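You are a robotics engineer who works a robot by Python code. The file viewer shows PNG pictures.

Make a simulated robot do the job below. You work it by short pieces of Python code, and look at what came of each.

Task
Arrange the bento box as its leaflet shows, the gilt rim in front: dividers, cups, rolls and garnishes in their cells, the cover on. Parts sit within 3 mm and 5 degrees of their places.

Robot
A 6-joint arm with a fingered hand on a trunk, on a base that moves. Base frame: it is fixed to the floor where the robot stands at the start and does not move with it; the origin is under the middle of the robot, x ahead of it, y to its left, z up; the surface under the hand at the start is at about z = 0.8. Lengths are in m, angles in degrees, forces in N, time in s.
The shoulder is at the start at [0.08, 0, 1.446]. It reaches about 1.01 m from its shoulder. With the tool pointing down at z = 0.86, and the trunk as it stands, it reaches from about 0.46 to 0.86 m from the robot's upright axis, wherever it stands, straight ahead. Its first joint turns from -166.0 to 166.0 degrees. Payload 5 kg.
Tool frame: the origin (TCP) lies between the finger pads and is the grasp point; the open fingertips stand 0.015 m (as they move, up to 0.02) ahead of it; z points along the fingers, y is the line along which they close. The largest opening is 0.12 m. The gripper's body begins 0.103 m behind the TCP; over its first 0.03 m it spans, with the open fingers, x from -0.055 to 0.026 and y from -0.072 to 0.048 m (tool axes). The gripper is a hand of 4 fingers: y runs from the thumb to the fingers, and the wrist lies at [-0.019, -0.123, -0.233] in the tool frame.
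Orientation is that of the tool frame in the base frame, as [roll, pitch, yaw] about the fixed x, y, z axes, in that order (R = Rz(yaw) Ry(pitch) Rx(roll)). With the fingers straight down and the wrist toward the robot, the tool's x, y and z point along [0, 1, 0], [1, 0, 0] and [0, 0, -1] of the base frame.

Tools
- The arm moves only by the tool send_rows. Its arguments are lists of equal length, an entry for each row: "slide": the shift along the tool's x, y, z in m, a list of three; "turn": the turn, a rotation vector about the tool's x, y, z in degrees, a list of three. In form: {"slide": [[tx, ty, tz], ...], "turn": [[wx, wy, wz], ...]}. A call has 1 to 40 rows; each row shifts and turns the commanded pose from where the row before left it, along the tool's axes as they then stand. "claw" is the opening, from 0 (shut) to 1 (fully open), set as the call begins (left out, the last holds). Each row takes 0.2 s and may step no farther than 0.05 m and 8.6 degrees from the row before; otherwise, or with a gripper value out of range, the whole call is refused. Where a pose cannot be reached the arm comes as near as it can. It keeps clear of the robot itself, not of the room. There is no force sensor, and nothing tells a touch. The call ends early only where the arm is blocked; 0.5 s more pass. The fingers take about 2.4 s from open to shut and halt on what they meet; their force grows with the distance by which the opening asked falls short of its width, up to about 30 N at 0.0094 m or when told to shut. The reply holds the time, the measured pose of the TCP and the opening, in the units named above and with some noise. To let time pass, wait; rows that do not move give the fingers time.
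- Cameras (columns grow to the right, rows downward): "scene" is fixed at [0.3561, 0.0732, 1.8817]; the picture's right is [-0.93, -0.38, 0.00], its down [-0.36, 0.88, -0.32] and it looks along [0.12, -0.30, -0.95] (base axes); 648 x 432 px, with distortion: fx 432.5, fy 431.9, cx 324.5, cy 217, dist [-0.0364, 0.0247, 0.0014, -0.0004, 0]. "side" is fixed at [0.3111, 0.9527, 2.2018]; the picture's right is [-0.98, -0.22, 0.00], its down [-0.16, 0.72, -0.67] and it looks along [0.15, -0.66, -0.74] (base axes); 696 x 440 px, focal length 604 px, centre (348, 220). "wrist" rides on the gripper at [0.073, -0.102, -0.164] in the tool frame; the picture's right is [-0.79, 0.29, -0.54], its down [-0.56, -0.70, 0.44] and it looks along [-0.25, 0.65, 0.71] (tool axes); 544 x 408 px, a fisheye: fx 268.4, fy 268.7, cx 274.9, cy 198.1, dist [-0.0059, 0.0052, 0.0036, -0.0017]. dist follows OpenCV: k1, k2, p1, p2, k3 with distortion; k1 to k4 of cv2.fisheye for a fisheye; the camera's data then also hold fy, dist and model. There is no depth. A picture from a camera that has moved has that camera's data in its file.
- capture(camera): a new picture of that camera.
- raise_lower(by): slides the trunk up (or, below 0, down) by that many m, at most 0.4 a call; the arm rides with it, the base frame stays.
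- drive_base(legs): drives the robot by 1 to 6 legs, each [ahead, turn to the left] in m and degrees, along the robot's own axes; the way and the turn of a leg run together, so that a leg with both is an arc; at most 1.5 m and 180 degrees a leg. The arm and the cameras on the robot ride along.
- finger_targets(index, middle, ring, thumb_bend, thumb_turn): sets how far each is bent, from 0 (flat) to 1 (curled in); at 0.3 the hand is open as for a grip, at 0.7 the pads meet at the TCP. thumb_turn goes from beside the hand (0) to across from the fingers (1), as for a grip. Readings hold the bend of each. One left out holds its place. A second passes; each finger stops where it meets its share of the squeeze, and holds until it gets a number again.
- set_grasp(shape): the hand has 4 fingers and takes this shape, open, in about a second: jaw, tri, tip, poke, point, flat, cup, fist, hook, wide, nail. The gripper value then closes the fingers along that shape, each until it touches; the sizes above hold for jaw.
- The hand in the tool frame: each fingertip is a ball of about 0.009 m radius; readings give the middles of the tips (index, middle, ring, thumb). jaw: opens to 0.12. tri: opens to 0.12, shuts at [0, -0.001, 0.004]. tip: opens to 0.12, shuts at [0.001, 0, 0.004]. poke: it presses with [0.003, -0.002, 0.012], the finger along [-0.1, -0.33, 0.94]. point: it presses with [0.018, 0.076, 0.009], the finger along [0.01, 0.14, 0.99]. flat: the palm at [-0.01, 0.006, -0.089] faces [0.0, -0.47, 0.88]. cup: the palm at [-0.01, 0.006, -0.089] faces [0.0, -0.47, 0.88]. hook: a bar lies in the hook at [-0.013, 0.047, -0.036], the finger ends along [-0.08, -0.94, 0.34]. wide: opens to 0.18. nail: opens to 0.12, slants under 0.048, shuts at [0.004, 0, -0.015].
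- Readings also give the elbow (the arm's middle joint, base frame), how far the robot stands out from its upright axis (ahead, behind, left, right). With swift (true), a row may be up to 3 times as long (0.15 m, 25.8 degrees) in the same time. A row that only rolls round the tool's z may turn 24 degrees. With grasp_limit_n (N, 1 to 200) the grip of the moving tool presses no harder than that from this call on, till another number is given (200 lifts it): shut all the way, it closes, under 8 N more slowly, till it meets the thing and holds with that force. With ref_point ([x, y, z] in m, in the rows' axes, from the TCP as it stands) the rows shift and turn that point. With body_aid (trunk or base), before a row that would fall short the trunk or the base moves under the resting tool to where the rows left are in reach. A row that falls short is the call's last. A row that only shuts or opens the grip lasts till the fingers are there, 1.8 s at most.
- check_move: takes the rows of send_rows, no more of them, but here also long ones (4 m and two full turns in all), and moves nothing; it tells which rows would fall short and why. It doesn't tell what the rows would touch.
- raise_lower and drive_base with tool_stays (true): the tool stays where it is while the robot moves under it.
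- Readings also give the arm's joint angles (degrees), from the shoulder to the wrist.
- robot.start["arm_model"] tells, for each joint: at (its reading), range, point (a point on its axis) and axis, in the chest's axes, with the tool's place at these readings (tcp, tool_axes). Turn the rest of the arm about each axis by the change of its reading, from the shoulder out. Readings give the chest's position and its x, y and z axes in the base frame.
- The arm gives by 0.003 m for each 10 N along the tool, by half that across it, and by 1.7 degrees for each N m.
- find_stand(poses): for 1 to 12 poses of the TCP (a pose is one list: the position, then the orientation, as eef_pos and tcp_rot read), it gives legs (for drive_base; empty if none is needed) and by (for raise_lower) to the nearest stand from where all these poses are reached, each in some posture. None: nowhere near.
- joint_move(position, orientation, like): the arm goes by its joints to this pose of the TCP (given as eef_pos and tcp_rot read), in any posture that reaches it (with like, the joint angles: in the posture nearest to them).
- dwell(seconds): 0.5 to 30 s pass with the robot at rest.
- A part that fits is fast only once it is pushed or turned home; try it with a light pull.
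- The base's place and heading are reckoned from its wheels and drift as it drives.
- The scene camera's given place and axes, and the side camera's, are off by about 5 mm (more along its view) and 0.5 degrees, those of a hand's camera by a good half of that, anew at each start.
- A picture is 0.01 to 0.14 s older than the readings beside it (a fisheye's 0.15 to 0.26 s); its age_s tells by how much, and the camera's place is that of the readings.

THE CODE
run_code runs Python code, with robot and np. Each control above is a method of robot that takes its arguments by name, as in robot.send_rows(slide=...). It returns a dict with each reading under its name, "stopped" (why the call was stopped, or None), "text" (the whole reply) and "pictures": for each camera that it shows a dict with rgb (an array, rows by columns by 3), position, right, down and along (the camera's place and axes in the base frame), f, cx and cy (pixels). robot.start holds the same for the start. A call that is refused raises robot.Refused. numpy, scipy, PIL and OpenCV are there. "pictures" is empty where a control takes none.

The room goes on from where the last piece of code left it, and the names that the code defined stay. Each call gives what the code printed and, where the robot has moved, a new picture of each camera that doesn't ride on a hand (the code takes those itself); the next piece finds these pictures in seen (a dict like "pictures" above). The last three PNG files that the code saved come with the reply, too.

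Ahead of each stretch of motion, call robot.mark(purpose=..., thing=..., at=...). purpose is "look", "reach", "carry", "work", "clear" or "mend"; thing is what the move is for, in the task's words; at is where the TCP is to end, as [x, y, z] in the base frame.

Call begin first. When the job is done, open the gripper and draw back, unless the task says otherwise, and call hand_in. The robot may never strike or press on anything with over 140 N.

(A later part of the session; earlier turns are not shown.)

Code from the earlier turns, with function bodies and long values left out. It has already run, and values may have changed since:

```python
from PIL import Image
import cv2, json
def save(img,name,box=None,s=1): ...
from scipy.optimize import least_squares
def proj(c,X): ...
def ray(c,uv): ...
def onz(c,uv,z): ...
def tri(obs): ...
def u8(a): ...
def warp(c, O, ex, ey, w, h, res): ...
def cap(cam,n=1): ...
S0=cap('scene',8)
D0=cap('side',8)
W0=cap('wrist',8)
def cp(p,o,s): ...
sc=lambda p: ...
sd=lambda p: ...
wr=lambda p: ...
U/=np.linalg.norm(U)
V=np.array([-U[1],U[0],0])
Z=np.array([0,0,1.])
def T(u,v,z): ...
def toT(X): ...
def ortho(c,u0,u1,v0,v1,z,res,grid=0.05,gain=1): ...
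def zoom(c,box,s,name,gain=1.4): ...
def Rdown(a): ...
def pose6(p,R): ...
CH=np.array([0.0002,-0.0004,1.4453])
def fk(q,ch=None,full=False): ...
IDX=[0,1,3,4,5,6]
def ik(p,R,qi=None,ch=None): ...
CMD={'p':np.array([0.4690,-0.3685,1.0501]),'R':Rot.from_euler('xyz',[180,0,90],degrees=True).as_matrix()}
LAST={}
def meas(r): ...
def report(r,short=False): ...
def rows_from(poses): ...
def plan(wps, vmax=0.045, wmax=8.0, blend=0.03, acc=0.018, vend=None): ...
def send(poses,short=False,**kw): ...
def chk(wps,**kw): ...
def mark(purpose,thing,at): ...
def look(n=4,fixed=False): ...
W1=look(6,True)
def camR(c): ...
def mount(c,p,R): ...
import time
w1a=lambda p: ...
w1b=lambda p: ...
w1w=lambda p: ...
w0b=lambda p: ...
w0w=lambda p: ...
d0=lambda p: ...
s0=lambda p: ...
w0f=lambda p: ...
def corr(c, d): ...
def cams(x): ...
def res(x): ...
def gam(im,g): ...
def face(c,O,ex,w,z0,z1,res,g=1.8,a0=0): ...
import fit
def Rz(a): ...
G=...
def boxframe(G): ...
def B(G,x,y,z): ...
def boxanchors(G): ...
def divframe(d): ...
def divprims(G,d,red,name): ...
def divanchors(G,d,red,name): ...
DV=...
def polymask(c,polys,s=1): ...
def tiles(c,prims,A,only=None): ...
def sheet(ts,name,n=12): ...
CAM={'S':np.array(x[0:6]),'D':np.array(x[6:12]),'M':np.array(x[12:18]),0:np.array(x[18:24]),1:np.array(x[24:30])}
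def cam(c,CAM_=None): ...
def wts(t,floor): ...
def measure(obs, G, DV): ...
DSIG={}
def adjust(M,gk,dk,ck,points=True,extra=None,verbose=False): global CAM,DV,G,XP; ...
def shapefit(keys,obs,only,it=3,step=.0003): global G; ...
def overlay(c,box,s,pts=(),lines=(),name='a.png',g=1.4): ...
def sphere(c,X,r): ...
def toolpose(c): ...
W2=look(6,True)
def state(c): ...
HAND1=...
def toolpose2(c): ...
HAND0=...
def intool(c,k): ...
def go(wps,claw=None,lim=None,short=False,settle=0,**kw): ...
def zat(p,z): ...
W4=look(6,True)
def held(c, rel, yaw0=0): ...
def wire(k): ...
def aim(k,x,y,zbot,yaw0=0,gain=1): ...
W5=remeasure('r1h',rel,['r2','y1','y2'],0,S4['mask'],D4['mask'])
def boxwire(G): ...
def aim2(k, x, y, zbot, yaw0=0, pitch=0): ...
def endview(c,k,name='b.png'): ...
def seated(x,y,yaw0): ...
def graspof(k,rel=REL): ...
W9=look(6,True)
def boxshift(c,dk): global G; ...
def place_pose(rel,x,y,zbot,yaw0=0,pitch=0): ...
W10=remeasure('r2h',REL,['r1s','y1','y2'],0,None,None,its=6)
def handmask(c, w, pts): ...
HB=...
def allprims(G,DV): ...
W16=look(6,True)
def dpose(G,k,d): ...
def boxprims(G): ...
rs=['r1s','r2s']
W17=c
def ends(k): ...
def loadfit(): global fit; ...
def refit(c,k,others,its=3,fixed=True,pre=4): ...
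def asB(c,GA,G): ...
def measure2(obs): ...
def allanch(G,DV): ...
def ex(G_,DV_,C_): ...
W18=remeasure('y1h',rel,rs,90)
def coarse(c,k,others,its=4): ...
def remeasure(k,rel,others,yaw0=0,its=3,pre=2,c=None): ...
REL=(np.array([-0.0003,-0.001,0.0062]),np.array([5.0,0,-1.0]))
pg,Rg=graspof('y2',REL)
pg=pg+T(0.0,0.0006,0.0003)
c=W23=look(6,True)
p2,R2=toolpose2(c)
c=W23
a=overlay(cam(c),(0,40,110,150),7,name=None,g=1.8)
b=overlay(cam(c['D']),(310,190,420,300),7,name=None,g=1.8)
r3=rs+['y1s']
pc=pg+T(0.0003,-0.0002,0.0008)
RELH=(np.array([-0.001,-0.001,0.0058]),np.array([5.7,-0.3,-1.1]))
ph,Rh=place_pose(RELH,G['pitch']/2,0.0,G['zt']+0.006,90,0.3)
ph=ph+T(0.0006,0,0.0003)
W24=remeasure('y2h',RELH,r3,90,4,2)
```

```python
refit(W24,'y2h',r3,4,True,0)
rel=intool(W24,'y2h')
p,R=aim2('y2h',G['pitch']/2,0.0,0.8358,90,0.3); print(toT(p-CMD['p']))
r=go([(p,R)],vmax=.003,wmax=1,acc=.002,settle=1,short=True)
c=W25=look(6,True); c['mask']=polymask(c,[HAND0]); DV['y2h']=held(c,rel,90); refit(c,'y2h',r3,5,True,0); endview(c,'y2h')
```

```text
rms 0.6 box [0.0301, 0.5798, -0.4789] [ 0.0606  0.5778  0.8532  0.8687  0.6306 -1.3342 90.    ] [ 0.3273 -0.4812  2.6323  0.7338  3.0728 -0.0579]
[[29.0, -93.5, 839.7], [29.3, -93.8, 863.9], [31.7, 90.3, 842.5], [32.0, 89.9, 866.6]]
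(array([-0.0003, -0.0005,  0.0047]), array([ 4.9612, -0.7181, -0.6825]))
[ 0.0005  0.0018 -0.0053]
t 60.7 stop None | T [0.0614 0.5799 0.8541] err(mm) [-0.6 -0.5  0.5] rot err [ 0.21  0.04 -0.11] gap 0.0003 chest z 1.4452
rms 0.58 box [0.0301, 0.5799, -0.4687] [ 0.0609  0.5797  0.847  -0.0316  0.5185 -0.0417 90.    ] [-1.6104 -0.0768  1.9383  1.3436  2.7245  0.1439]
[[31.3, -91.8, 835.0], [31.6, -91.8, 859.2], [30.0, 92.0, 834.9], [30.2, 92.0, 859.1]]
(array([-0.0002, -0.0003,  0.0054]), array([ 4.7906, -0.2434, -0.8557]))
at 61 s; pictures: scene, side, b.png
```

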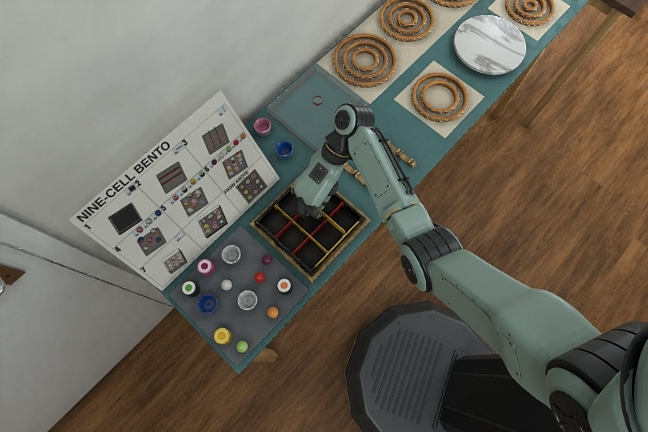

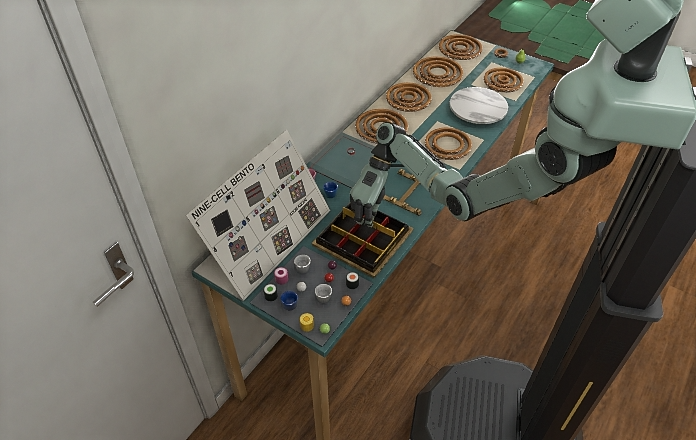

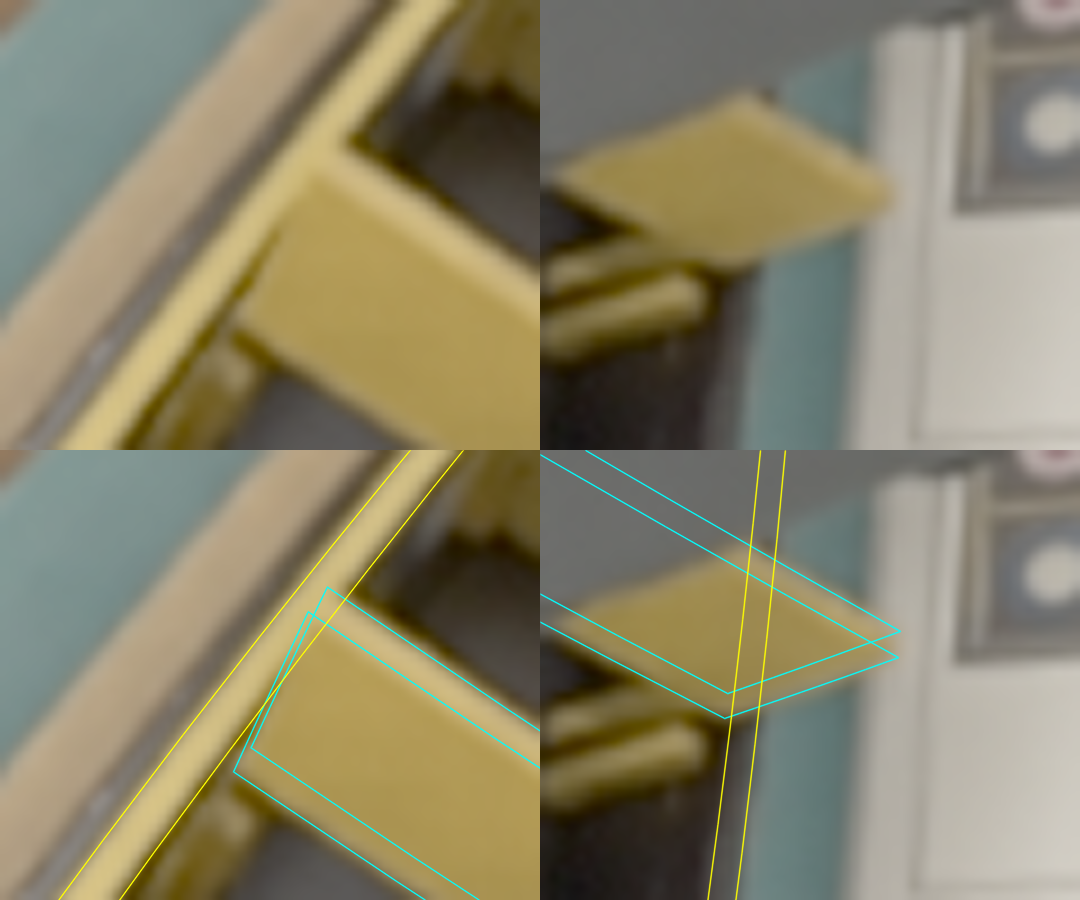

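```python
rel=intool(W25,'y2h')
p=CMD['p']+T(0.0001,0,-0.0070); R=Rz(-0.18)@CMD['R']
r=go([(zat(p,CMD['p'][2]-.001),R),(p,R)],vmax=.003,wmax=1,acc=.002,blend=.001,settle=1,short=True)
c=W26=look(6,True); c['mask']=polymask(c,[HAND0]); DV['y2h']=held(c,rel,90); refit(c,'y2h',r3,4,True,3); endview(c,'y2h')
```

```text
t 61.8 stop None | T [0.0616 0.5784 0.8474] err(mm) [-0.5 -2.1  0.8] rot err [ 0.31  0.04 -0.03] gap 0.0003 chest z 1.4452
 outline [[31.4, -92.0, 825.8], [32.0, -92.7, 850.0], [30.0, 91.7, 831.5], [30.6, 91.0, 855.6]]
rms 0.54 box [0.0301, 0.5798, -0.4799] [ 0.0611  0.5789  0.8415  3.1881  0.8832 -0.3321 90.    ] [-0.3947  1.2541  2.4014  0.1624  0.5178  1.003 ]
[[30.9, -91.7, 824.4], [31.3, -93.1, 848.5], [30.6, 91.8, 834.6], [30.9, 90.4, 858.7]]
(array([ 0.0006, -0.0006,  0.0047]), array([ 4.3178, -3.4745, -0.7685]))
at 62 s; pictures: scene, side, b.png
```

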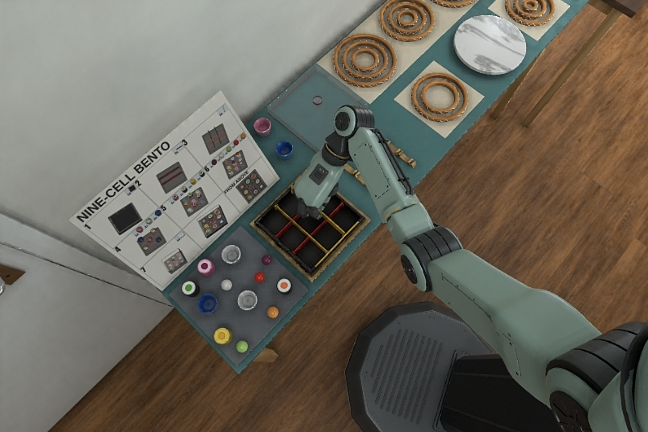

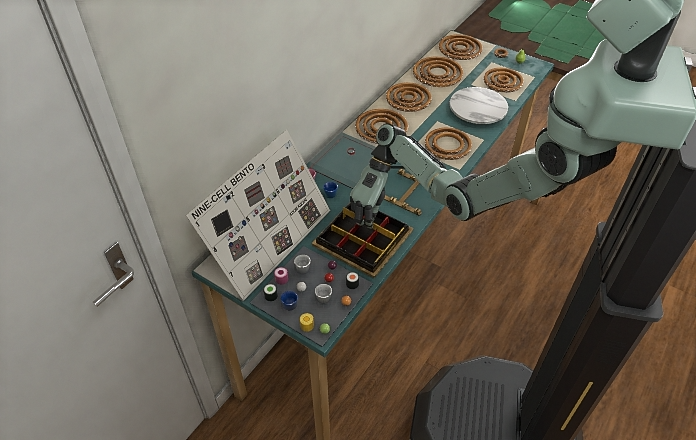

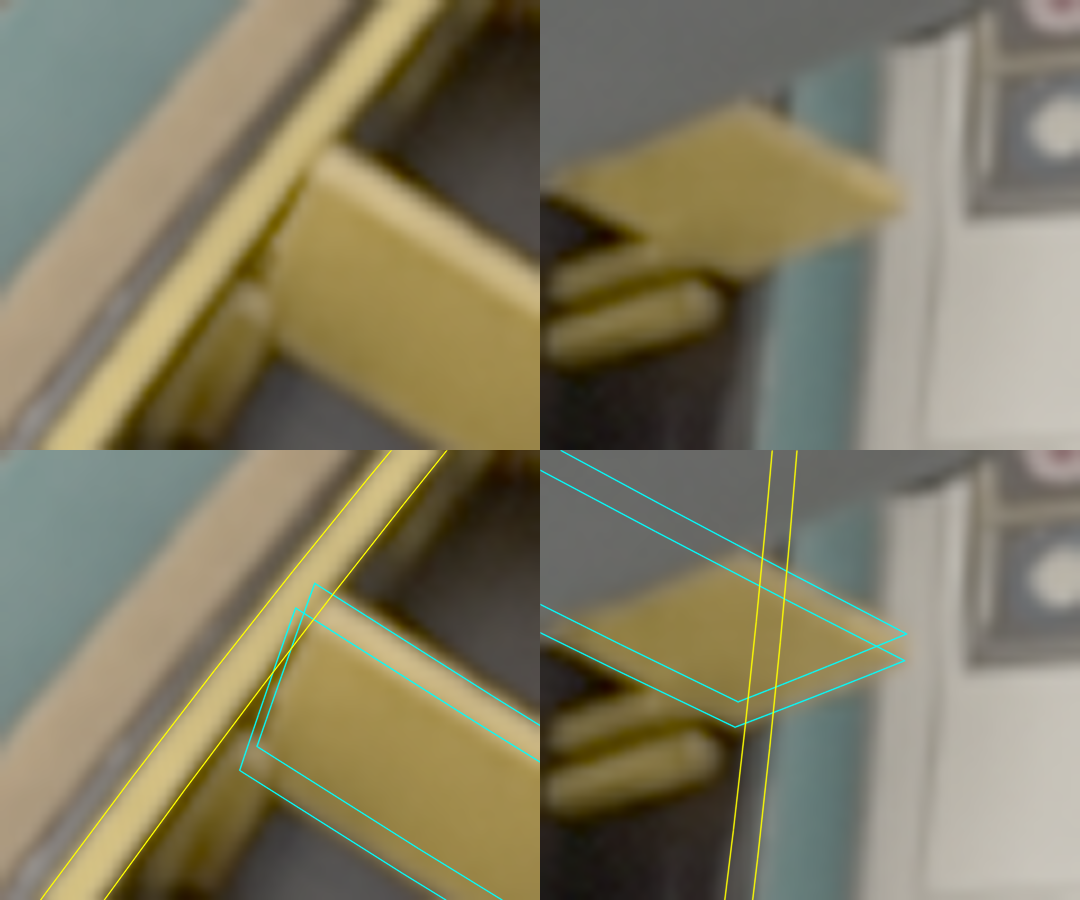

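```python
rel=intool(W26,'y2h')
p=CMD['p']+T(0.0002,-0.0013,0.0006)
r=go([(p,CMD['R'])],vmax=.001,wmax=1,acc=.001,settle=1,short=True)
c=W27=look(6,True); c['mask']=polymask(c,[HAND0]); DV['y2h']=held(c,(np.array([0,-0.0004,0.0052]),np.array([4.8,-1.0,-0.8])),90); refit(c,'y2h',r3,4,True,3); endview(c,'y2h')
```

```text
t 62.7 stop None | T [0.062  0.5788 0.8482] err(mm) [-0.3 -0.4  1. ] rot err [ 0.31  0.04 -0.03] gap 0.0003 chest z 1.4452
 outline [[32.9, -92.8, 828.7], [33.4, -92.9, 852.9], [32.4, 91.0, 830.0], [32.9, 90.8, 854.2]]
rms 0.6 box [0.0302, 0.5798, -0.4913] [ 0.0623  0.5787  0.8405  0.6498  0.7649 -0.6181 90.    ] [-0.0349  0.2871  3.371   0.0999  1.1732  0.6794]
[[31.8, -92.6, 827.4], [32.1, -92.9, 851.6], [32.2, 91.1, 829.5], [32.5, 90.9, 853.6]]
(array([ 0.0001, -0.0007,  0.0048]), array([ 4.3352, -0.9335, -0.4481]))
at 63 s; pictures: scene, side, b.png
```

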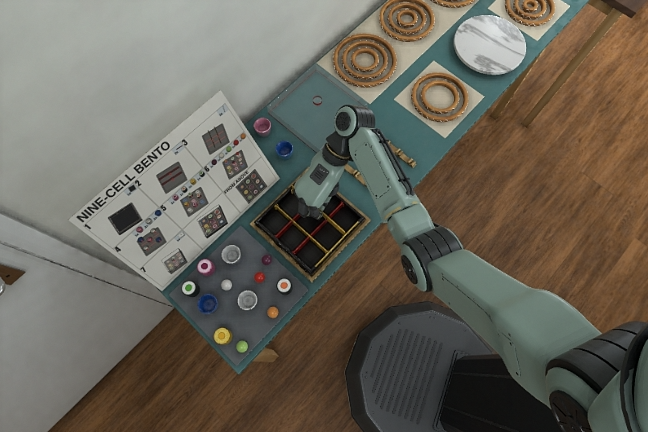

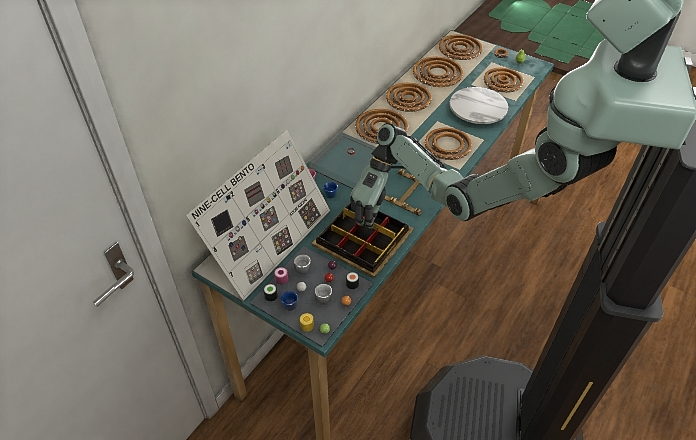

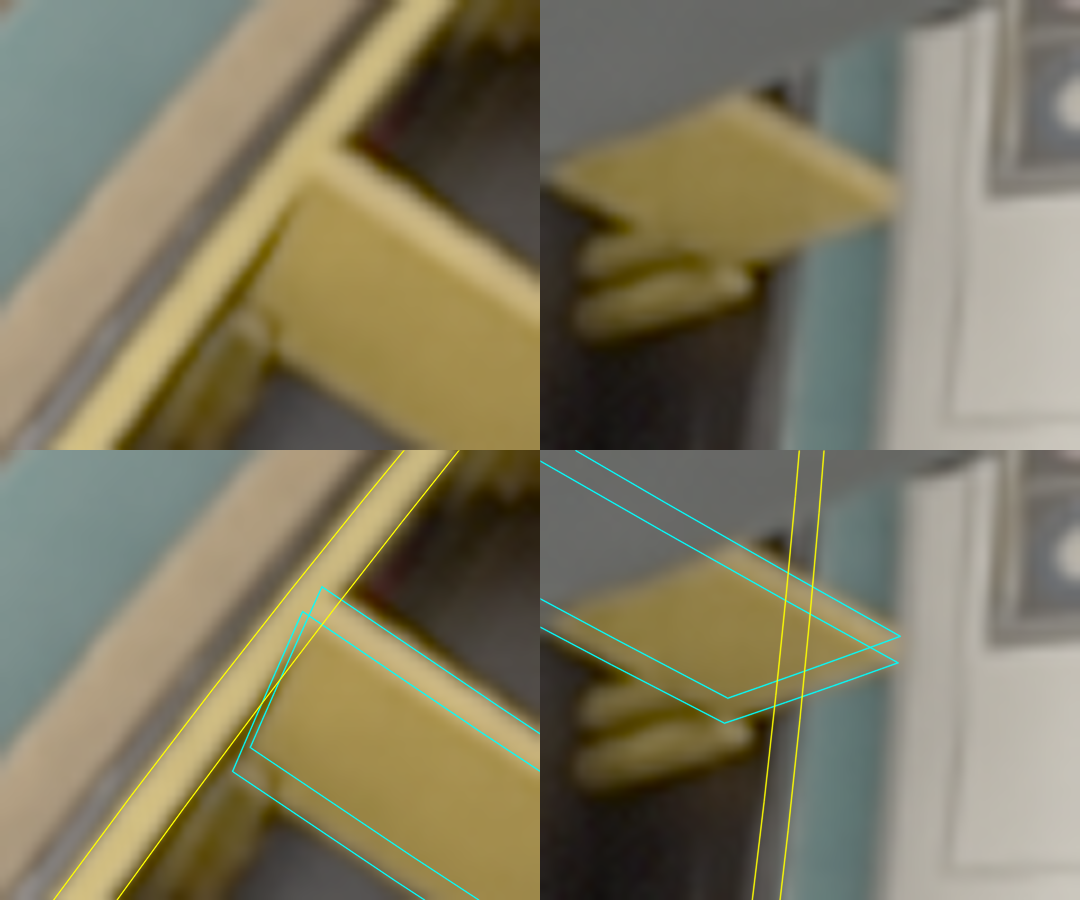

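```python
p=CMD['p']+T(-0.0005,0.0003,-0.0200)
mark('work','second yellow divider',p)
r=go([(zat(p,CMD['p'][2]-.003),CMD['R']),(p,CMD['R'])],vmax=.004,wmax=1,acc=.002,blend=.001,settle=1,short=True)
c=W28=look(6,True); c['mask']=polymask(c,[HAND0]); DV['y2h']=dpose(G,'y2s',None); DV['y2h'][2]+=.0007; refit(c,'y2h',r3,3,True,2); zoom(c,(60,80,440,408),3.2,'w.png',1.8)
```

```text
t 64.5 stop None | T [0.0622 0.578  0.8274] err(mm) [ 0.4 -1.5  0.2] rot err [ 0.31  0.04 -0.03] gap 0.0003 chest z 1.4453
 outline [[31.9, -91.9, 810.4], [32.1, -91.8, 834.6], [30.6, 91.8, 809.4], [30.7, 91.9, 833.6]]
rms 0.57 box [0.0301, 0.5798, -0.4943] [ 0.0615  0.5795  0.8218 -0.0879  0.0786 -0.2662 90.    ] [-0.0243  1.3448  0.1859 -0.7908  0.1737  0.0671]
[[31.7, -91.9, 809.9], [31.8, -91.9, 834.1], [31.0, 91.8, 809.6], [31.0, 91.9, 833.8]]
(array([-0.0007, -0.0002,  0.0054]), array([ 4.9659, -0.2206, -0.7545]))
at 64 s; pictures: scene, side, w.png
```

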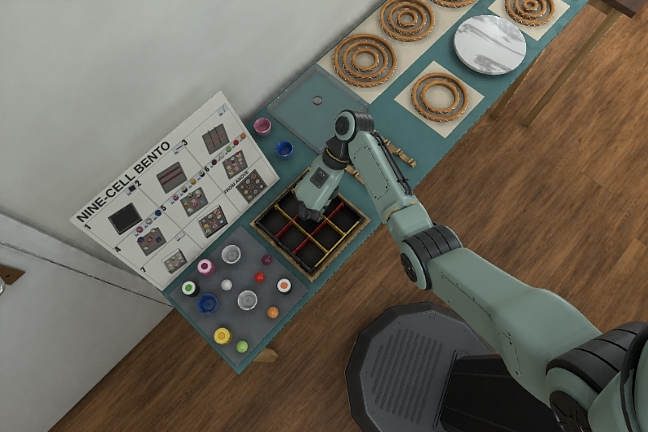

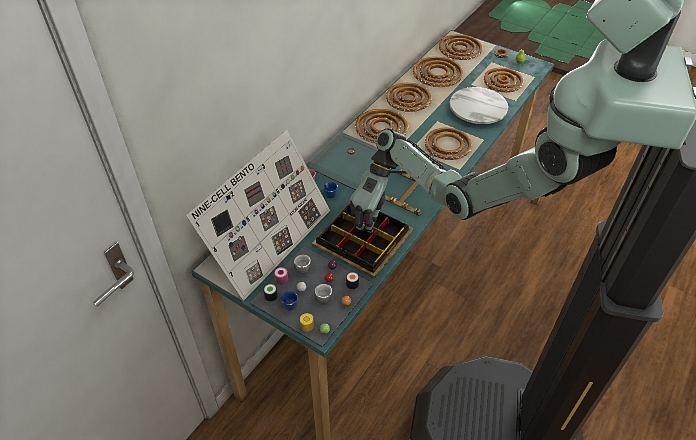

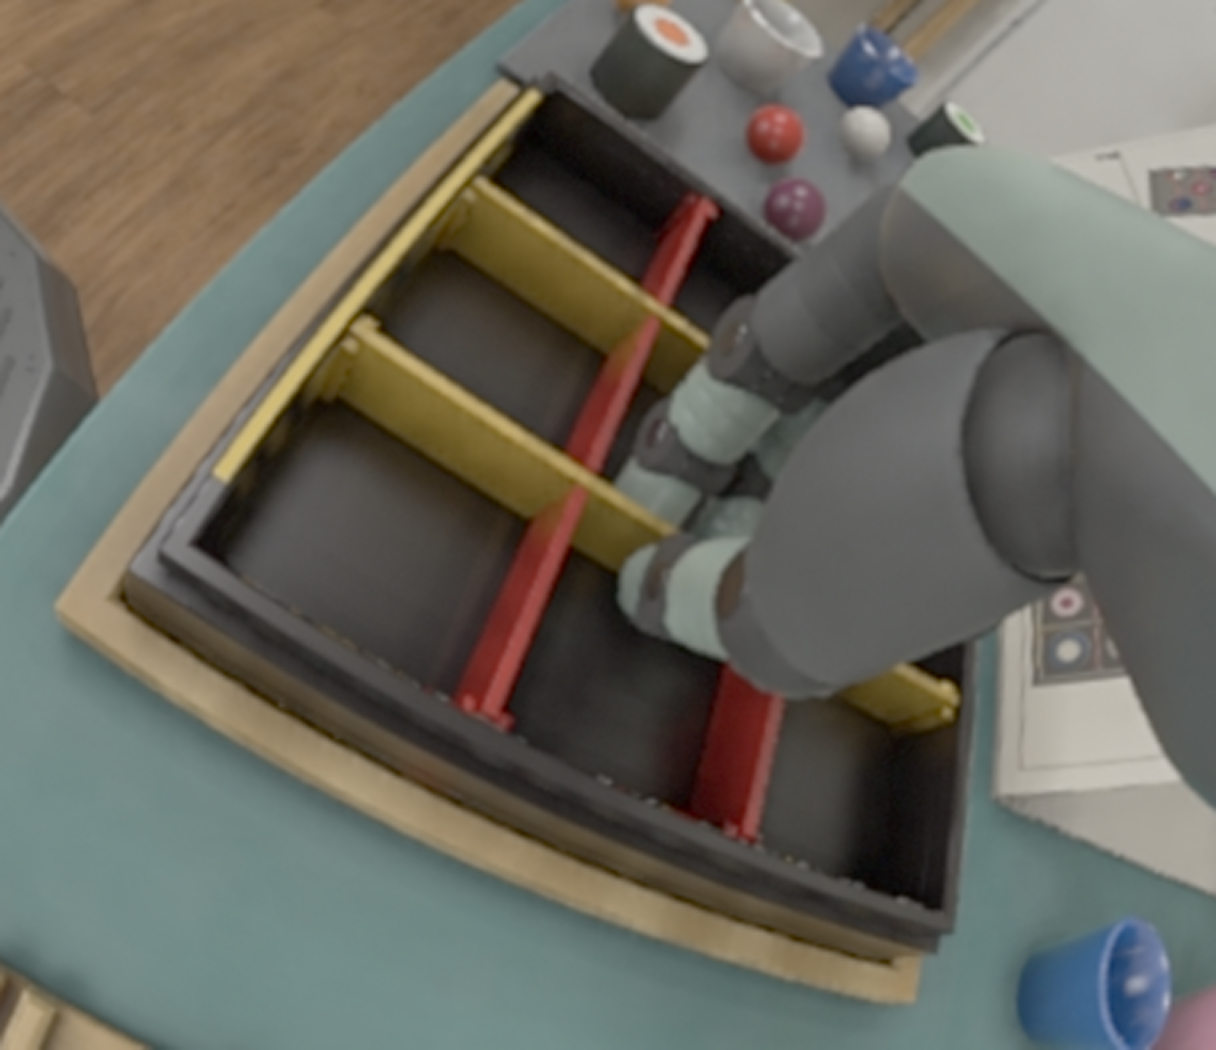

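```python
from scipy.ndimage import map_coordinates
SH=dict(cup=dict(rt=.024,rb=.017,h=.034),roll=dict(rt=.018,rb=.018,h=.035),ball=dict(r=.0135))
ZS={'slate':0.8045,'table':0.8015}
OB={'cupW1':['cup',-0.166,0.661,'slate'],'cupW2':['cup',-0.217,0.548,'slate'],'cupB1':['cup',-0.289,0.612,'slate'],'cupB2':['cup',0.131,0.768,'table'],'cupP':['cup',0.142,0.864,'table'],
 'salmon':['roll',-0.134,0.508,'slate'],'cuc':['roll',-0.295,0.676,'slate'],'pinkr':['roll',-0.233,0.686,'slate'],'yelr':['roll',-0.318,0.534,'slate'],
 'purple':['ball',-0.117,0.590,'slate'],'red':['ball',-0.160,0.572,'slate'],'white':['ball',-0.229,0.619,'slate'],'orange':['ball',-0.199,0.487,'slate'],'green':['ball',-0.305,0.4845,'slate']}
tt=np.linspace(0,2*np.pi,72,endpoint=False); CIR=np.cos(tt)[:,None]*U+np.sin(tt)*1.0[:,None]*V if False else np.outer(np.cos(tt),U)+np.outer(np.sin(tt),V)
def outline(cc,typ,X,S=None,Rm=None):
    # X: middle of the foot
    S=SH[typ] if S is None else S
    if typ=='ball': return proj(cc,sphere(cc,X+Z*S['r'],S['r']))
    P=np.vstack([CIR*S['rb'],CIR*S['rt']+Z*S['h']])
    if Rm is not None: P=P@Rm.T
    return proj(cc,X+P)
def edges(c,cc,pts,mask,rng=2.5,n=40):
    img=fit.ycc(c['rgb'].astype(float))*[1,1.5,1.5]; out=[]
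    hull=cv2.convexHull(pts.astype(np.float32))[:,0].astype(float); ctr=hull.mean(0); h2=np.vstack([hull,hull[:1]]); s=np.r_[0,np.cumsum(np.linalg.norm(np.diff(h2,axis=0),axis=1))]
    n=int(np.clip(s[-1]/3,12,60)); at=lambda a:np.array([np.interp(a%s[-1],s,h2[:,j]) for j in (0,1)])
    ds=np.arange(-rng-1,rng+1.01,.25)
    for a in np.linspace(0,s[-1],n,endpoint=False):
        p=at(a); t=at(a+.7)-at(a-.7); t/=np.linalg.norm(t); nn=np.array([t[1],-t[0]]); nn*=np.sign(nn@(p-ctr))
        Q=p+ds[:,None,None]*nn+np.array([-1,0,1])[None,:,None]*t
        if Q[...,0].min()<1 or Q[...,1].min()<1 or Q[...,0].max()>img.shape[1]-2 or Q[...,1].max()>img.shape[0]-2: continue
        if map_coordinates(mask,[Q[...,1],Q[...,0]],order=0).min()<.5: continue
        x0,y0=int(p[0])-9,int(p[1])-9; x0=max(x0,0); y0=max(y0,0); sub=img[y0:y0+19,x0:x0+19]
        pr=np.stack([map_coordinates(sub[...,k],[Q[...,1]-y0,Q[...,0]-x0],order=3,mode='nearest').mean(1) for k in range(3)],1)
        g=np.linalg.norm(pr[4:]-pr[:-4],axis=1); d=ds[2:-2]; i=np.argmax(g*np.exp(-(d/(1.5*rng))**2))
        if i==0 or i==len(g)-1 or g[i]<5: continue
        den=g[i-1]-2*g[i]+g[i+1]; o=np.clip(.5*(g[i-1]-g[i+1])/den,-1,1) if den<0 else 0
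        out.append((nn,nn@p+d[i]+o*.25))
    return (np.array([o[0] for o in out]).reshape(-1,2),np.array([o[1] for o in out]))
def foot(o,ZS_=None): return T(o[1],o[2],(ZS if ZS_ is None else ZS_)[o[3]] if isinstance(o[3],str) else o[3])
def occl(c,cc,k,OB_):
    m=c.get('mask'); m=polymask(c,[]) if m is None else m.copy(); d0=np.linalg.norm(foot(OB_[k])-cc['position'])
    for q,o in OB_.items():
        if q!=k and np.linalg.norm(foot(o)-cc['position'])<d0:
            pts=outline(cc,o[0],foot(o))
            if np.abs(pts).max()<3000: cv2.fillConvexPoly(m,np.round(cv2.convexHull(pts.astype(np.float32))).astype(np.int32),0)
    return m
def collect(views,keys,rng):
    E=[]
    for c in views:
        cc=cam(c)
        for k in keys:
            o=OB[k]; X=foot(o)
            if (X-cc['position'])@cc['along']<0.02: continue
            N,h=edges(c,cc,outline(cc,o[0],X),occl(c,cc,k,OB),rng)
            if len(h)>=6: E.append((cc,k,N,h,1 if c.get('model')=='fisheye' else .7))
    return E
def fitobjs(views,keys,shape=False,rngs=(4,2.5,1.5)):
    for rng in rngs:
        E=collect(views,keys,rng); sk=[(t,q) for t in SH for q in SH[t] if not(t=='roll' and q=='rb')] if shape else []
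        def un(x):
            O={k:[OB[k][0],OB[k][1]+x[2*i]*.001,OB[k][2]+x[2*i+1]*.001,OB[k][3]] for i,k in enumerate(keys)}; i=2*len(keys); S={t:dict(v) for t,v in SH.items()}; Zs=dict(ZS)
            for t,q in sk: S[t][q]+=x[i]*.001; i+=1
            if shape:
                S['roll']['rb']=S['roll']['rt']
                for q in ('slate','table'): Zs[q]+=x[i]*.001; i+=1
            return O,S,Zs
        def f(x):
            O,S,Zs=un(x); r=[x*.05]
            for cc,k,N,h,w in E: r.append(((outline(cc,O[k][0],foot(O[k],Zs),S[O[k][0]])@N.T).max(0)-h)*w/.4)
            return np.concatenate(r)
        s=least_squares(f,np.zeros(2*len(keys)+len(sk)+2*shape),loss='cauchy',max_nfev=12); O,S,Zs=un(s.x); OB.update(O); SH.update(S); ZS.update(Zs)
    print('median resid px',round(float(np.median(np.abs(s.fun))*.4),2),'n',len(s.fun))
for c in (W9,W16): c['mask']=polymask(c,[HAND1],2.5)*polymask(c,[HAND0])
vs=[W0,W1,W2,W4,W5,W10,W17,W18,W24,W25,W16,W23,S0,D0]
t0=time.time(); fitobjs(vs,list(OB),True); print(time.time()-t0)
print({t:{q:round(v*1000,1) for q,v in d.items()} for t,d in SH.items()},ZS); print({k:np.round(o[1:3],4).tolist() for k,o in OB.items()})
def hullim(c,box,s,keys=None,name=None,g=1.5):
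    cc=cam(c); im=overlay(cc,box,s,name=None,g=g)
    for k in (keys or OB):
        o=OB[k]; X=foot(o)
        if (X-cc['position'])@cc['along']<0.02: continue
        h=cv2.convexHull(outline(cc,o[0],X).astype(np.float32))[:,0]; cv2.polylines(im,[np.round(((h-box[:2]+.5)*s-.5)*16).astype(np.int32)],True,(0,255,255),1,cv2.LINE_AA,4)
    if name: Image.fromarray(im).save(name)
    return im
Image.fromarray(np.hstack([hullim(W0,(0,50,160,210),4.5),hullim(W17,(180,70,340,230),4.5)])).save('a.png')
```

```text
code61:8: SyntaxWarning: 'float' object is not subscriptable; perhaps you missed a comma?
  tt=np.linspace(0,2*np.pi,72,endpoint=False); CIR=np.cos(tt)[:,None]*U+np.sin(tt)*1.0[:,None]*V if False else np.outer(np.cos(tt),U)+np.outer(np.sin(tt),V)
median resid px 0.25 n 2538
34.95909023284912
{'cup': {'rt': np.float64(23.2), 'rb': np.float64(17.1), 'h': np.float64(35.9)}, 'roll': {'rt': np.float64(17.5), 'rb': np.float64(17.5), 'h': np.float64(32.5)}, 'ball': {'r': np.float64(12.8)}} {'slate': np.float64(0.8077212939158824), 'table': np.float64(0.8014666710913891)}
{'cupW1': [-0.1682, 0.6582], 'cupW2': [-0.22, 0.5473], 'cupB1': [-0.2916, 0.6112], 'cupB2': [0.1312, 0.7687], 'cupP': [0.1417, 0.8642], 'salmon': [-0.1348, 0.5074], 'cuc': [-0.2961, 0.6742], 'pinkr': [-0.2342, 0.685], 'yelr': [-0.3204, 0.5325], 'purple': [-0.117, 0.5887], 'red': [-0.1602, 0.5706], 'white': [-0.2287, 0.617], 'orange': [-0.1986, 0.4859], 'green': [-0.3055, 0.4836]}
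at 64 s; pictures: a.png
```

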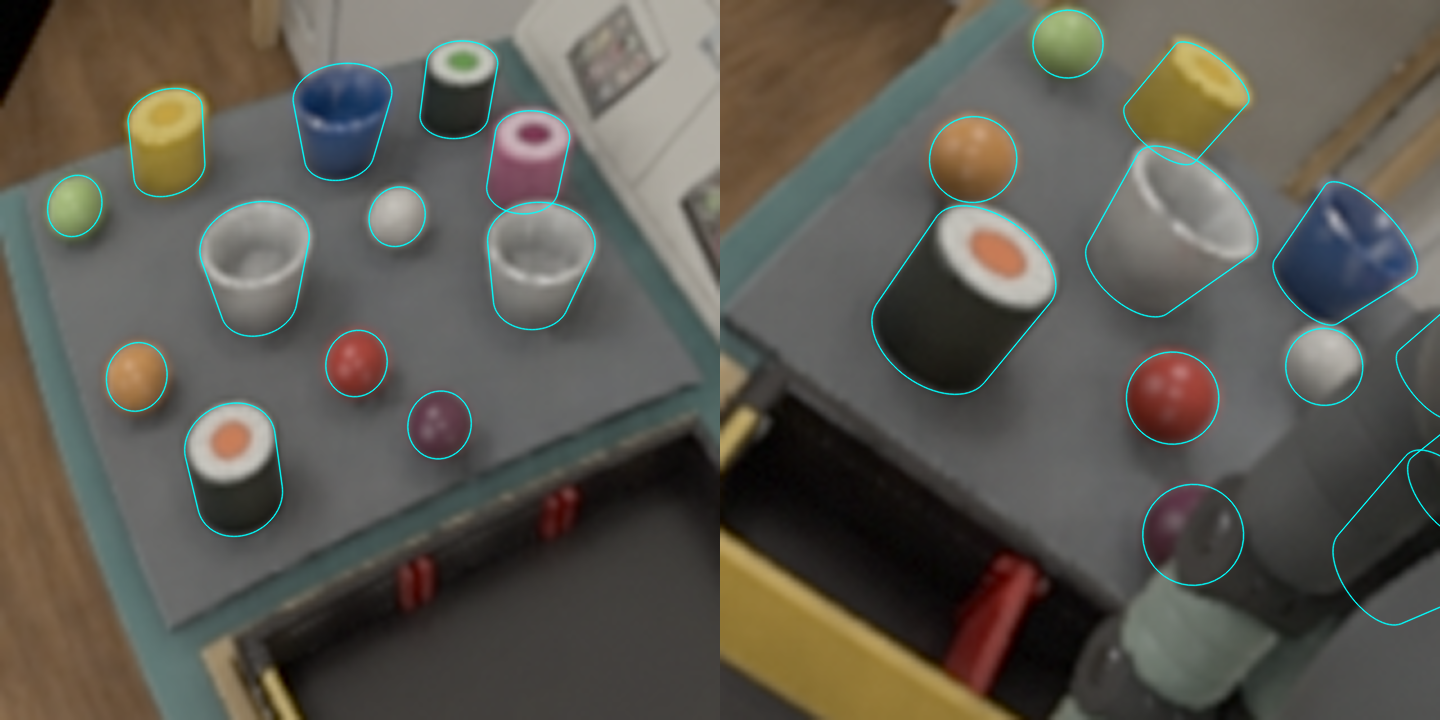

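```python
cs,cd=cam(S0),cam(D0)
print(toT(onz(cs,[(175,308),(120,362),(65,418)],0.0)))
print(toT(onz(cd,[(200,425),(250,385),(280,362)],0.0)))
print('handle',[toT(v) if i==0 else v for i,v in enumerate(tri([(cs,(3,287)),(cd,(124,280))]))])
a=overlay(cd,(150,230,330,440),4,name=None,g=1.6); b=overlay(cs,(20,222,230,432),4,name=None,g=1.6)
Image.fromarray(np.hstack([a,b])).save('a.png')
ims=[ortho(cam(c),0.0,0.45,0.66,0.98,0.8015,0.0007,0.05,1.5) for c in (W23['S'],W0,W1,W16)]
ims[0]=ortho(cam(W4['S']),0.0,0.45,0.66,0.98,0.8015,0.0007,0.05,1.5); ims[1]=ortho(cam(W4['D']),0.0,0.45,0.66,0.98,0.8015,0.0007,0.05,1.5)
Image.fromarray(np.vstack([np.hstack(ims[:2]),np.hstack(ims[2:])])).save('b.png')
```

```text
[[-0.4728  0.9456 -0.    ]
 [-0.7766  0.9471  0.    ]
 [-1.0633  0.9425 -0.    ]]
[[-0.5017  0.9473  0.    ]
 [-0.2712  0.8958  0.    ]
 [-0.1254  0.8596  0.    ]]
handle [array([-0.5507,  0.9189,  0.9804]), [array([-0.91, -0.5 ]), array([0.64, 0.49])]]
at 64 s; pictures: a.png, b.png
```

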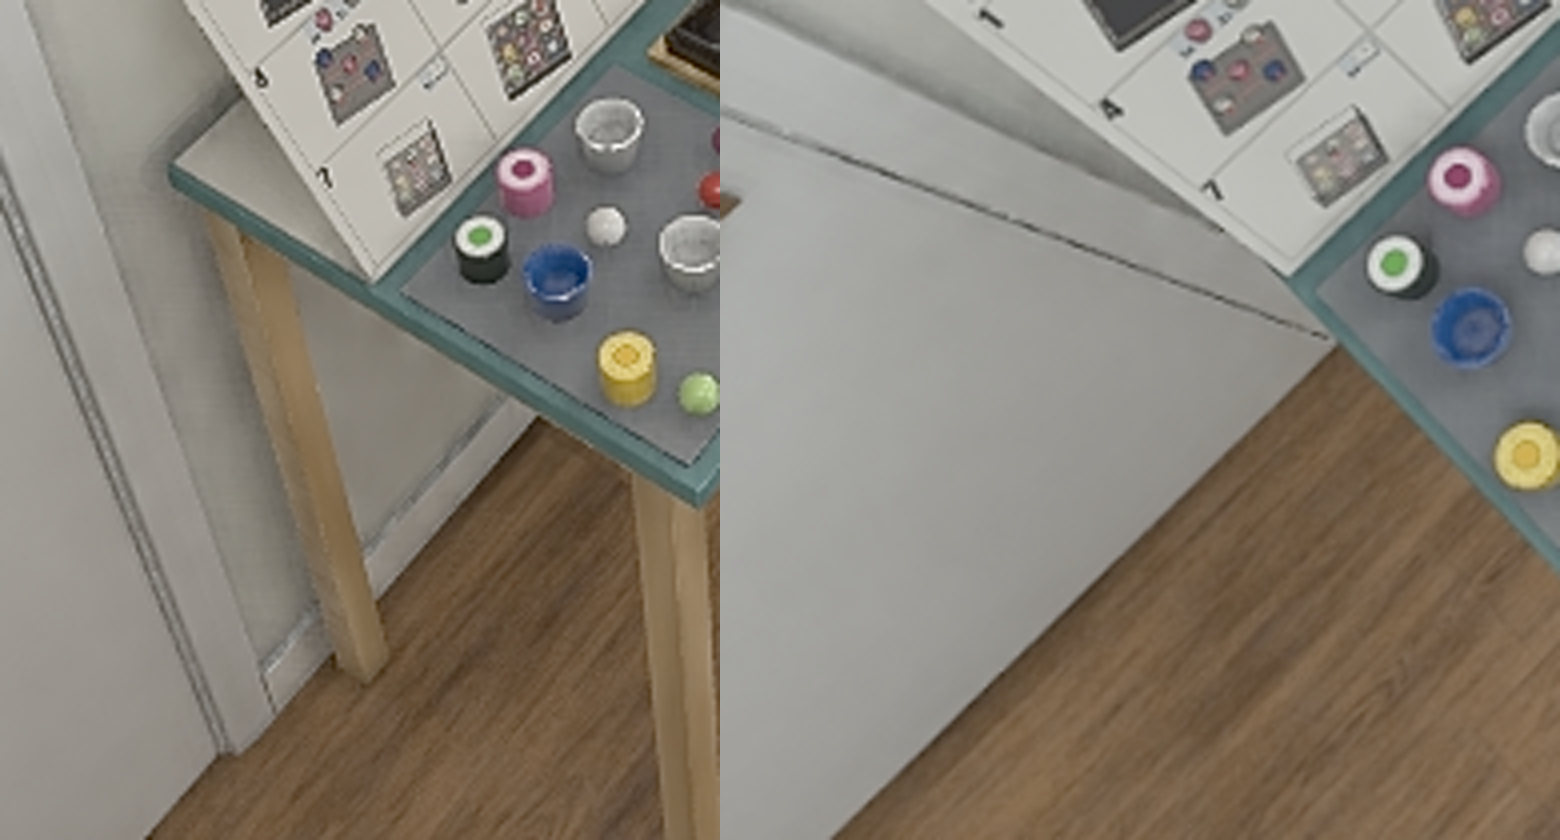

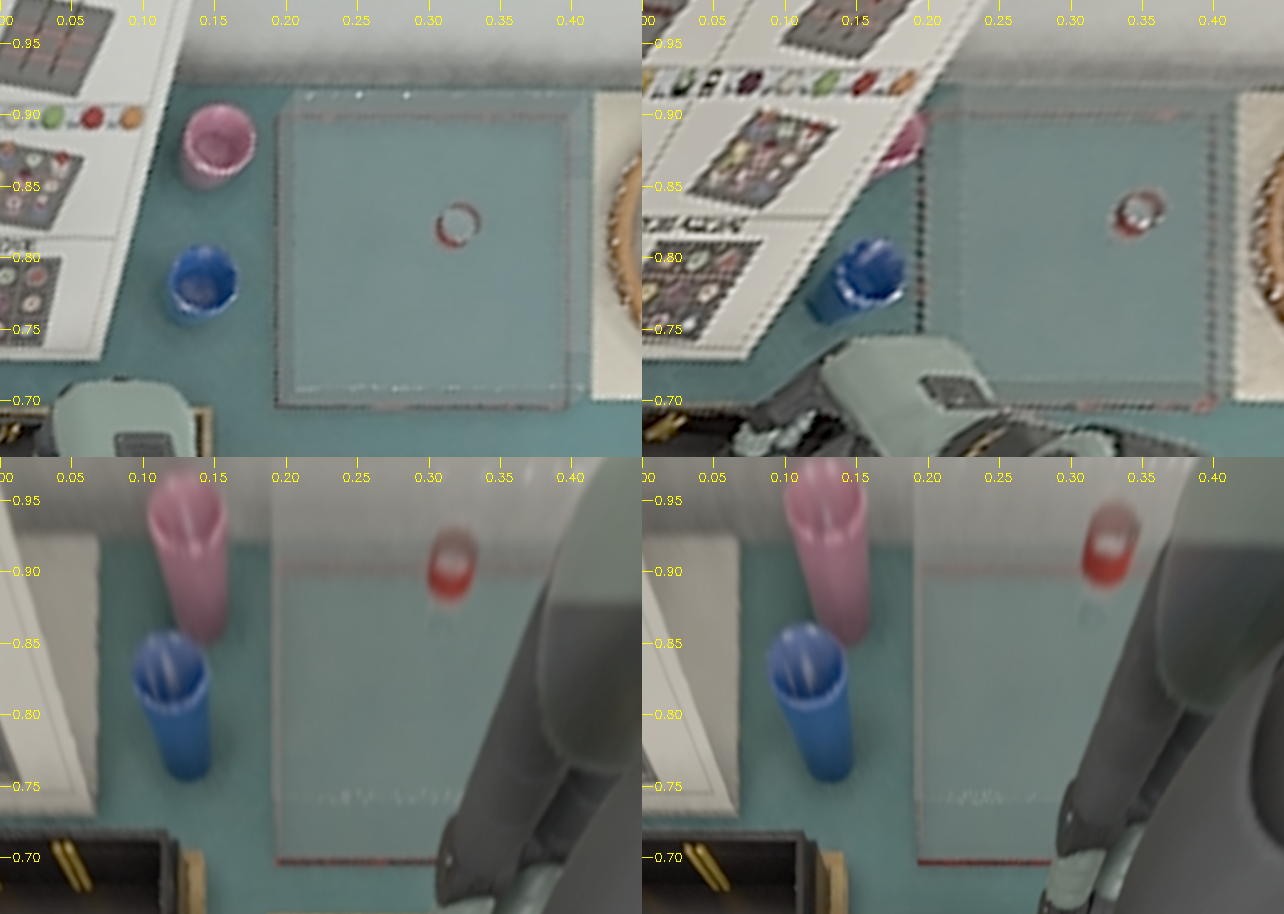

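```python
f=lambda p:cp(p,(150,230),4)
print('skirting foot',toT(onz(cd,[f((272,712)),f((330,657)),f((385,592)),f((540,420))],0.0)))
print('frame foot',toT(onz(cd,[f((240,753)),f((222,750)),f((150,832))],0.0)))
for z in (0.06,0.08,0.10): print('skirting top',z,toT(onz(cd,[f((262,668)),f((310,612)),f((365,560)),f((500,405))],z)))
# finger outline in the tool's y-z plane, from the side camera while the hand pointed across its view
def toolplane(c,w,x,res=.0004):
    p,R=toolpose2(w); im=np.ascontiguousarray(gam(warp(cam(c),p+R@[x,0.11,-0.17],-R[:,1],R[:,2],.26,.2,res),1.5))
    for y in np.arange(-.14,.11,.02):
        X=int((0.11-y)/res); cv2.line(im,(X,0),(X,im.shape[0]),(255,255,0),1) if abs(y)<1e-6 else cv2.line(im,(X,im.shape[0]-10),(X,im.shape[0]),(255,255,0),1); cv2.putText(im,'%.2f'%y,(X-15,im.shape[0]-14),0,.35,(255,255,0),1)
    for z in np.arange(-.16,.03,.02):
        Y=int((z+.17)/res); cv2.line(im,(0,Y),(10,Y),(255,255,0),1); cv2.putText(im,'%.2f'%z,(12,Y+4),0,.35,(255,255,0),1)
    return im
Image.fromarray(np.vstack([np.hstack([toolplane(D0,W0,0.008),toolplane(W2['D'],W2,0.011)]),np.hstack([toolplane(W0,W0,0.008),toolplane(W2,W2,0.011)])])).save('a.png')
```

```text
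skirting foot [[-0.413   0.9387  0.    ]
 [-0.3389  0.9297  0.    ]
 [-0.2556  0.93    0.    ]
 [-0.0129  0.9226  0.    ]]
frame foot [[-0.4607  0.9362  0.    ]
 [-0.468   0.9525  0.    ]
 [-0.5642  0.9537  0.    ]]
skirting top 0.06 [[-0.4011  0.9492  0.06  ]
 [-0.3322  0.9498  0.06  ]
 [-0.2604  0.9418  0.06  ]
 [-0.0484  0.9412  0.06  ]]
skirting top 0.08 [[-0.4067  0.9399  0.08  ]
 [-0.3384  0.9404  0.08  ]
 [-0.2673  0.9325  0.08  ]
 [-0.0573  0.932   0.08  ]]
skirting top 0.1 [[-0.4123  0.9305  0.1   ]
 [-0.3447  0.9311  0.1   ]
 [-0.2742  0.9233  0.1   ]
 [-0.0662  0.9227  0.1   ]]
at 64 s; pictures: a.png
```

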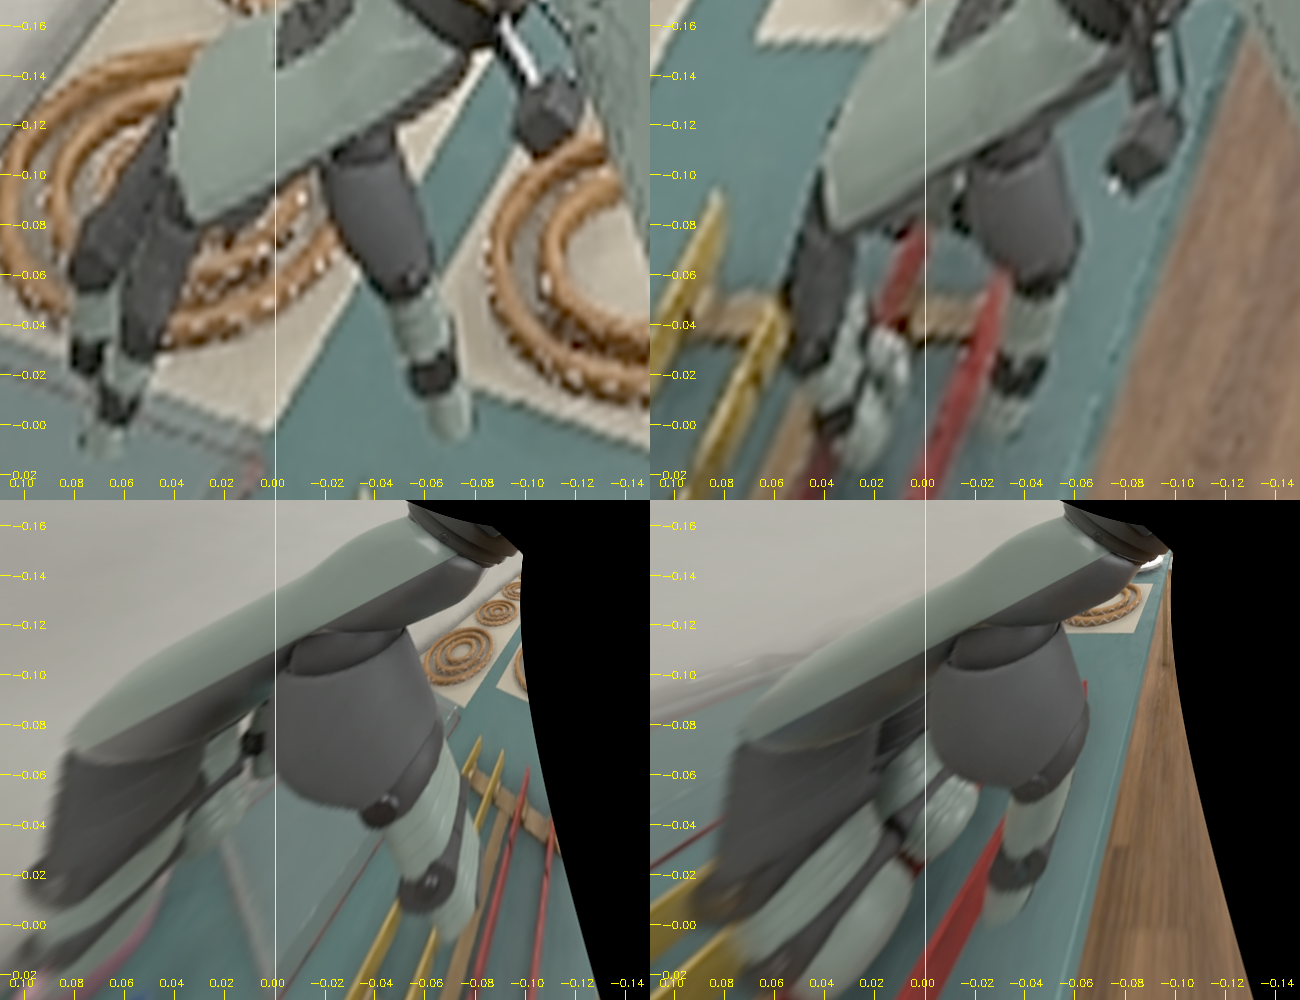

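```python
PT=G['pitch']
def cell(i,j,z): return B(G,i*PT,j*PT,z)
qq=LAST['joint angles']; ch=CH-Z*.10
tests=[('pink',T(.1417,.8642,.837),-5),('pinkhi',T(.1417,.8642,.885),-5),('cover',T(.296,.798,.855),0),('coverhi',T(.296,.798,.92),0)]
for i,j in ((0,0),(1,-1),(-1,1),(1,1),(-1,-1),(0,-1)):
    for a in (45,-45):
        tests.append((f'c{i}{j} {a} hi',cell(i,j,.90),a))
for k in ('cupW1','cupW2','cupB1','yelr','green'):
    for a in (45,-45): tests.append((f'{k} {a} hi',zat(foot(OB[k]),.90),a))
for n,p,a in tests:
    q,e=ik(p,Rdown(a),[30,10,0,90,10,-70,-a],ch); _,_,js=fk(q,ch,True); print(n,np.round(q[IDX]).astype(int),round(e,1),'elbow',np.round(toT(js[3]),3))
chk([(zat(CMD['p'],.88),CMD['R']),(T(.15,.72,.96),Rdown(-5)),(T(.1417,.8642,.96),Rdown(-5))])
```

```text
pink [ 36  55  30   8 -48 -13] 0.0 elbow [0.063 0.417 1.141]
pinkhi [ 36  53  42   7 -58 -12] 0.0 elbow [0.062 0.41  1.129]
cover [ 51  54  33  21 -56 -37] 0.0 elbow [0.147 0.382 1.14 ]
coverhi [ 51  53  46  19 -68 -32] 0.0 elbow [0.146 0.379 1.134]
c00 45 hi [  41   18  108   34 -105  -50] 0.0 elbow [0.027 0.225 0.969]
c00 -45 hi [  19   11  118  -27 -100   36] 0.0 elbow [-0.033  0.189  0.953]
c1-1 45 hi [  52   14  113   39 -111  -56] 0.0 elbow [0.041 0.191 0.959]
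c1-1 -45 hi [ 29   3 127 -22 -99  28] 0.0 elbow [-0.02   0.136  0.941]
c-11 45 hi [ 32  23  99  30 -98 -45] 0.0 elbow [0.009 0.266 0.986]
c-11 -45 hi [ 12  19 105 -30 -99  43] 0.0 elbow [-0.056  0.243  0.974]
c11 45 hi [  45   28   91   35 -101  -57] 0.0 elbow [0.064 0.28  1.003]
c11 -45 hi [ 27  19 106 -22 -94  31] 0.0 elbow [-0.011  0.24   0.972]
c-1-1 45 hi [  36    8  121   33 -106  -44] 0.0 elbow [-0.004  0.167  0.948]
c-1-1 -45 hi [   8    4  126  -32 -106   42] 0.0 elbow [-0.043  0.141  0.942]
c0-1 45 hi [  44   10  118   36 -109  -50] 0.0 elbow [0.016 0.178 0.952]
c0-1 -45 hi [  19    3  128  -27 -102   35] 0.0 elbow [-0.031  0.134  0.941]
cupW1 45 hi [ 17  24  97  23 -91 -34] 0.0 elbow [-0.044  0.276  0.989]
cupW1 -45 hi [  -3   26   94  -35 -102   56] 0.0 elbow [-0.115  0.27   0.997]
cupW2 45 hi [  8  11 117  19 -95 -25] 0.0 elbow [-0.055  0.19   0.954]
cupW2 -45 hi [ -14   17  108  -40 -112   60] 0.0 elbow [-0.119  0.203  0.968]
cupB1 45 hi [  2  21 102  15 -89 -21] 0.0 elbow [-0.09   0.249  0.98 ]
cupB1 -45 hi [ -17   29   89  -39 -108   67] 0.0 elbow [-0.17   0.258  1.008]
yelr 45 hi [ -5  14 113  11 -91 -15] 0.0 elbow [-0.089  0.196  0.959]
yelr -45 hi [ -25   24   98  -42 -115   70] 0.0 elbow [-0.172  0.215  0.989]
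green 45 hi [ -7   8 122  10 -94 -13] 0.0 elbow [-0.071  0.156  0.947]
green -45 hi [ -28   16  108  -43 -115   70] 14.9 elbow [-0.142  0.174  0.965]
18 every row is in reach
fingertips at the last pose, as now bent (base frame): [[0.768, -0.435, 0.955], [0.758, -0.456, 0.956], [0.736, -0.47, 1.038], [0.748, -0.438, 0.957]]
at 64 s; pictures: scene, side
```

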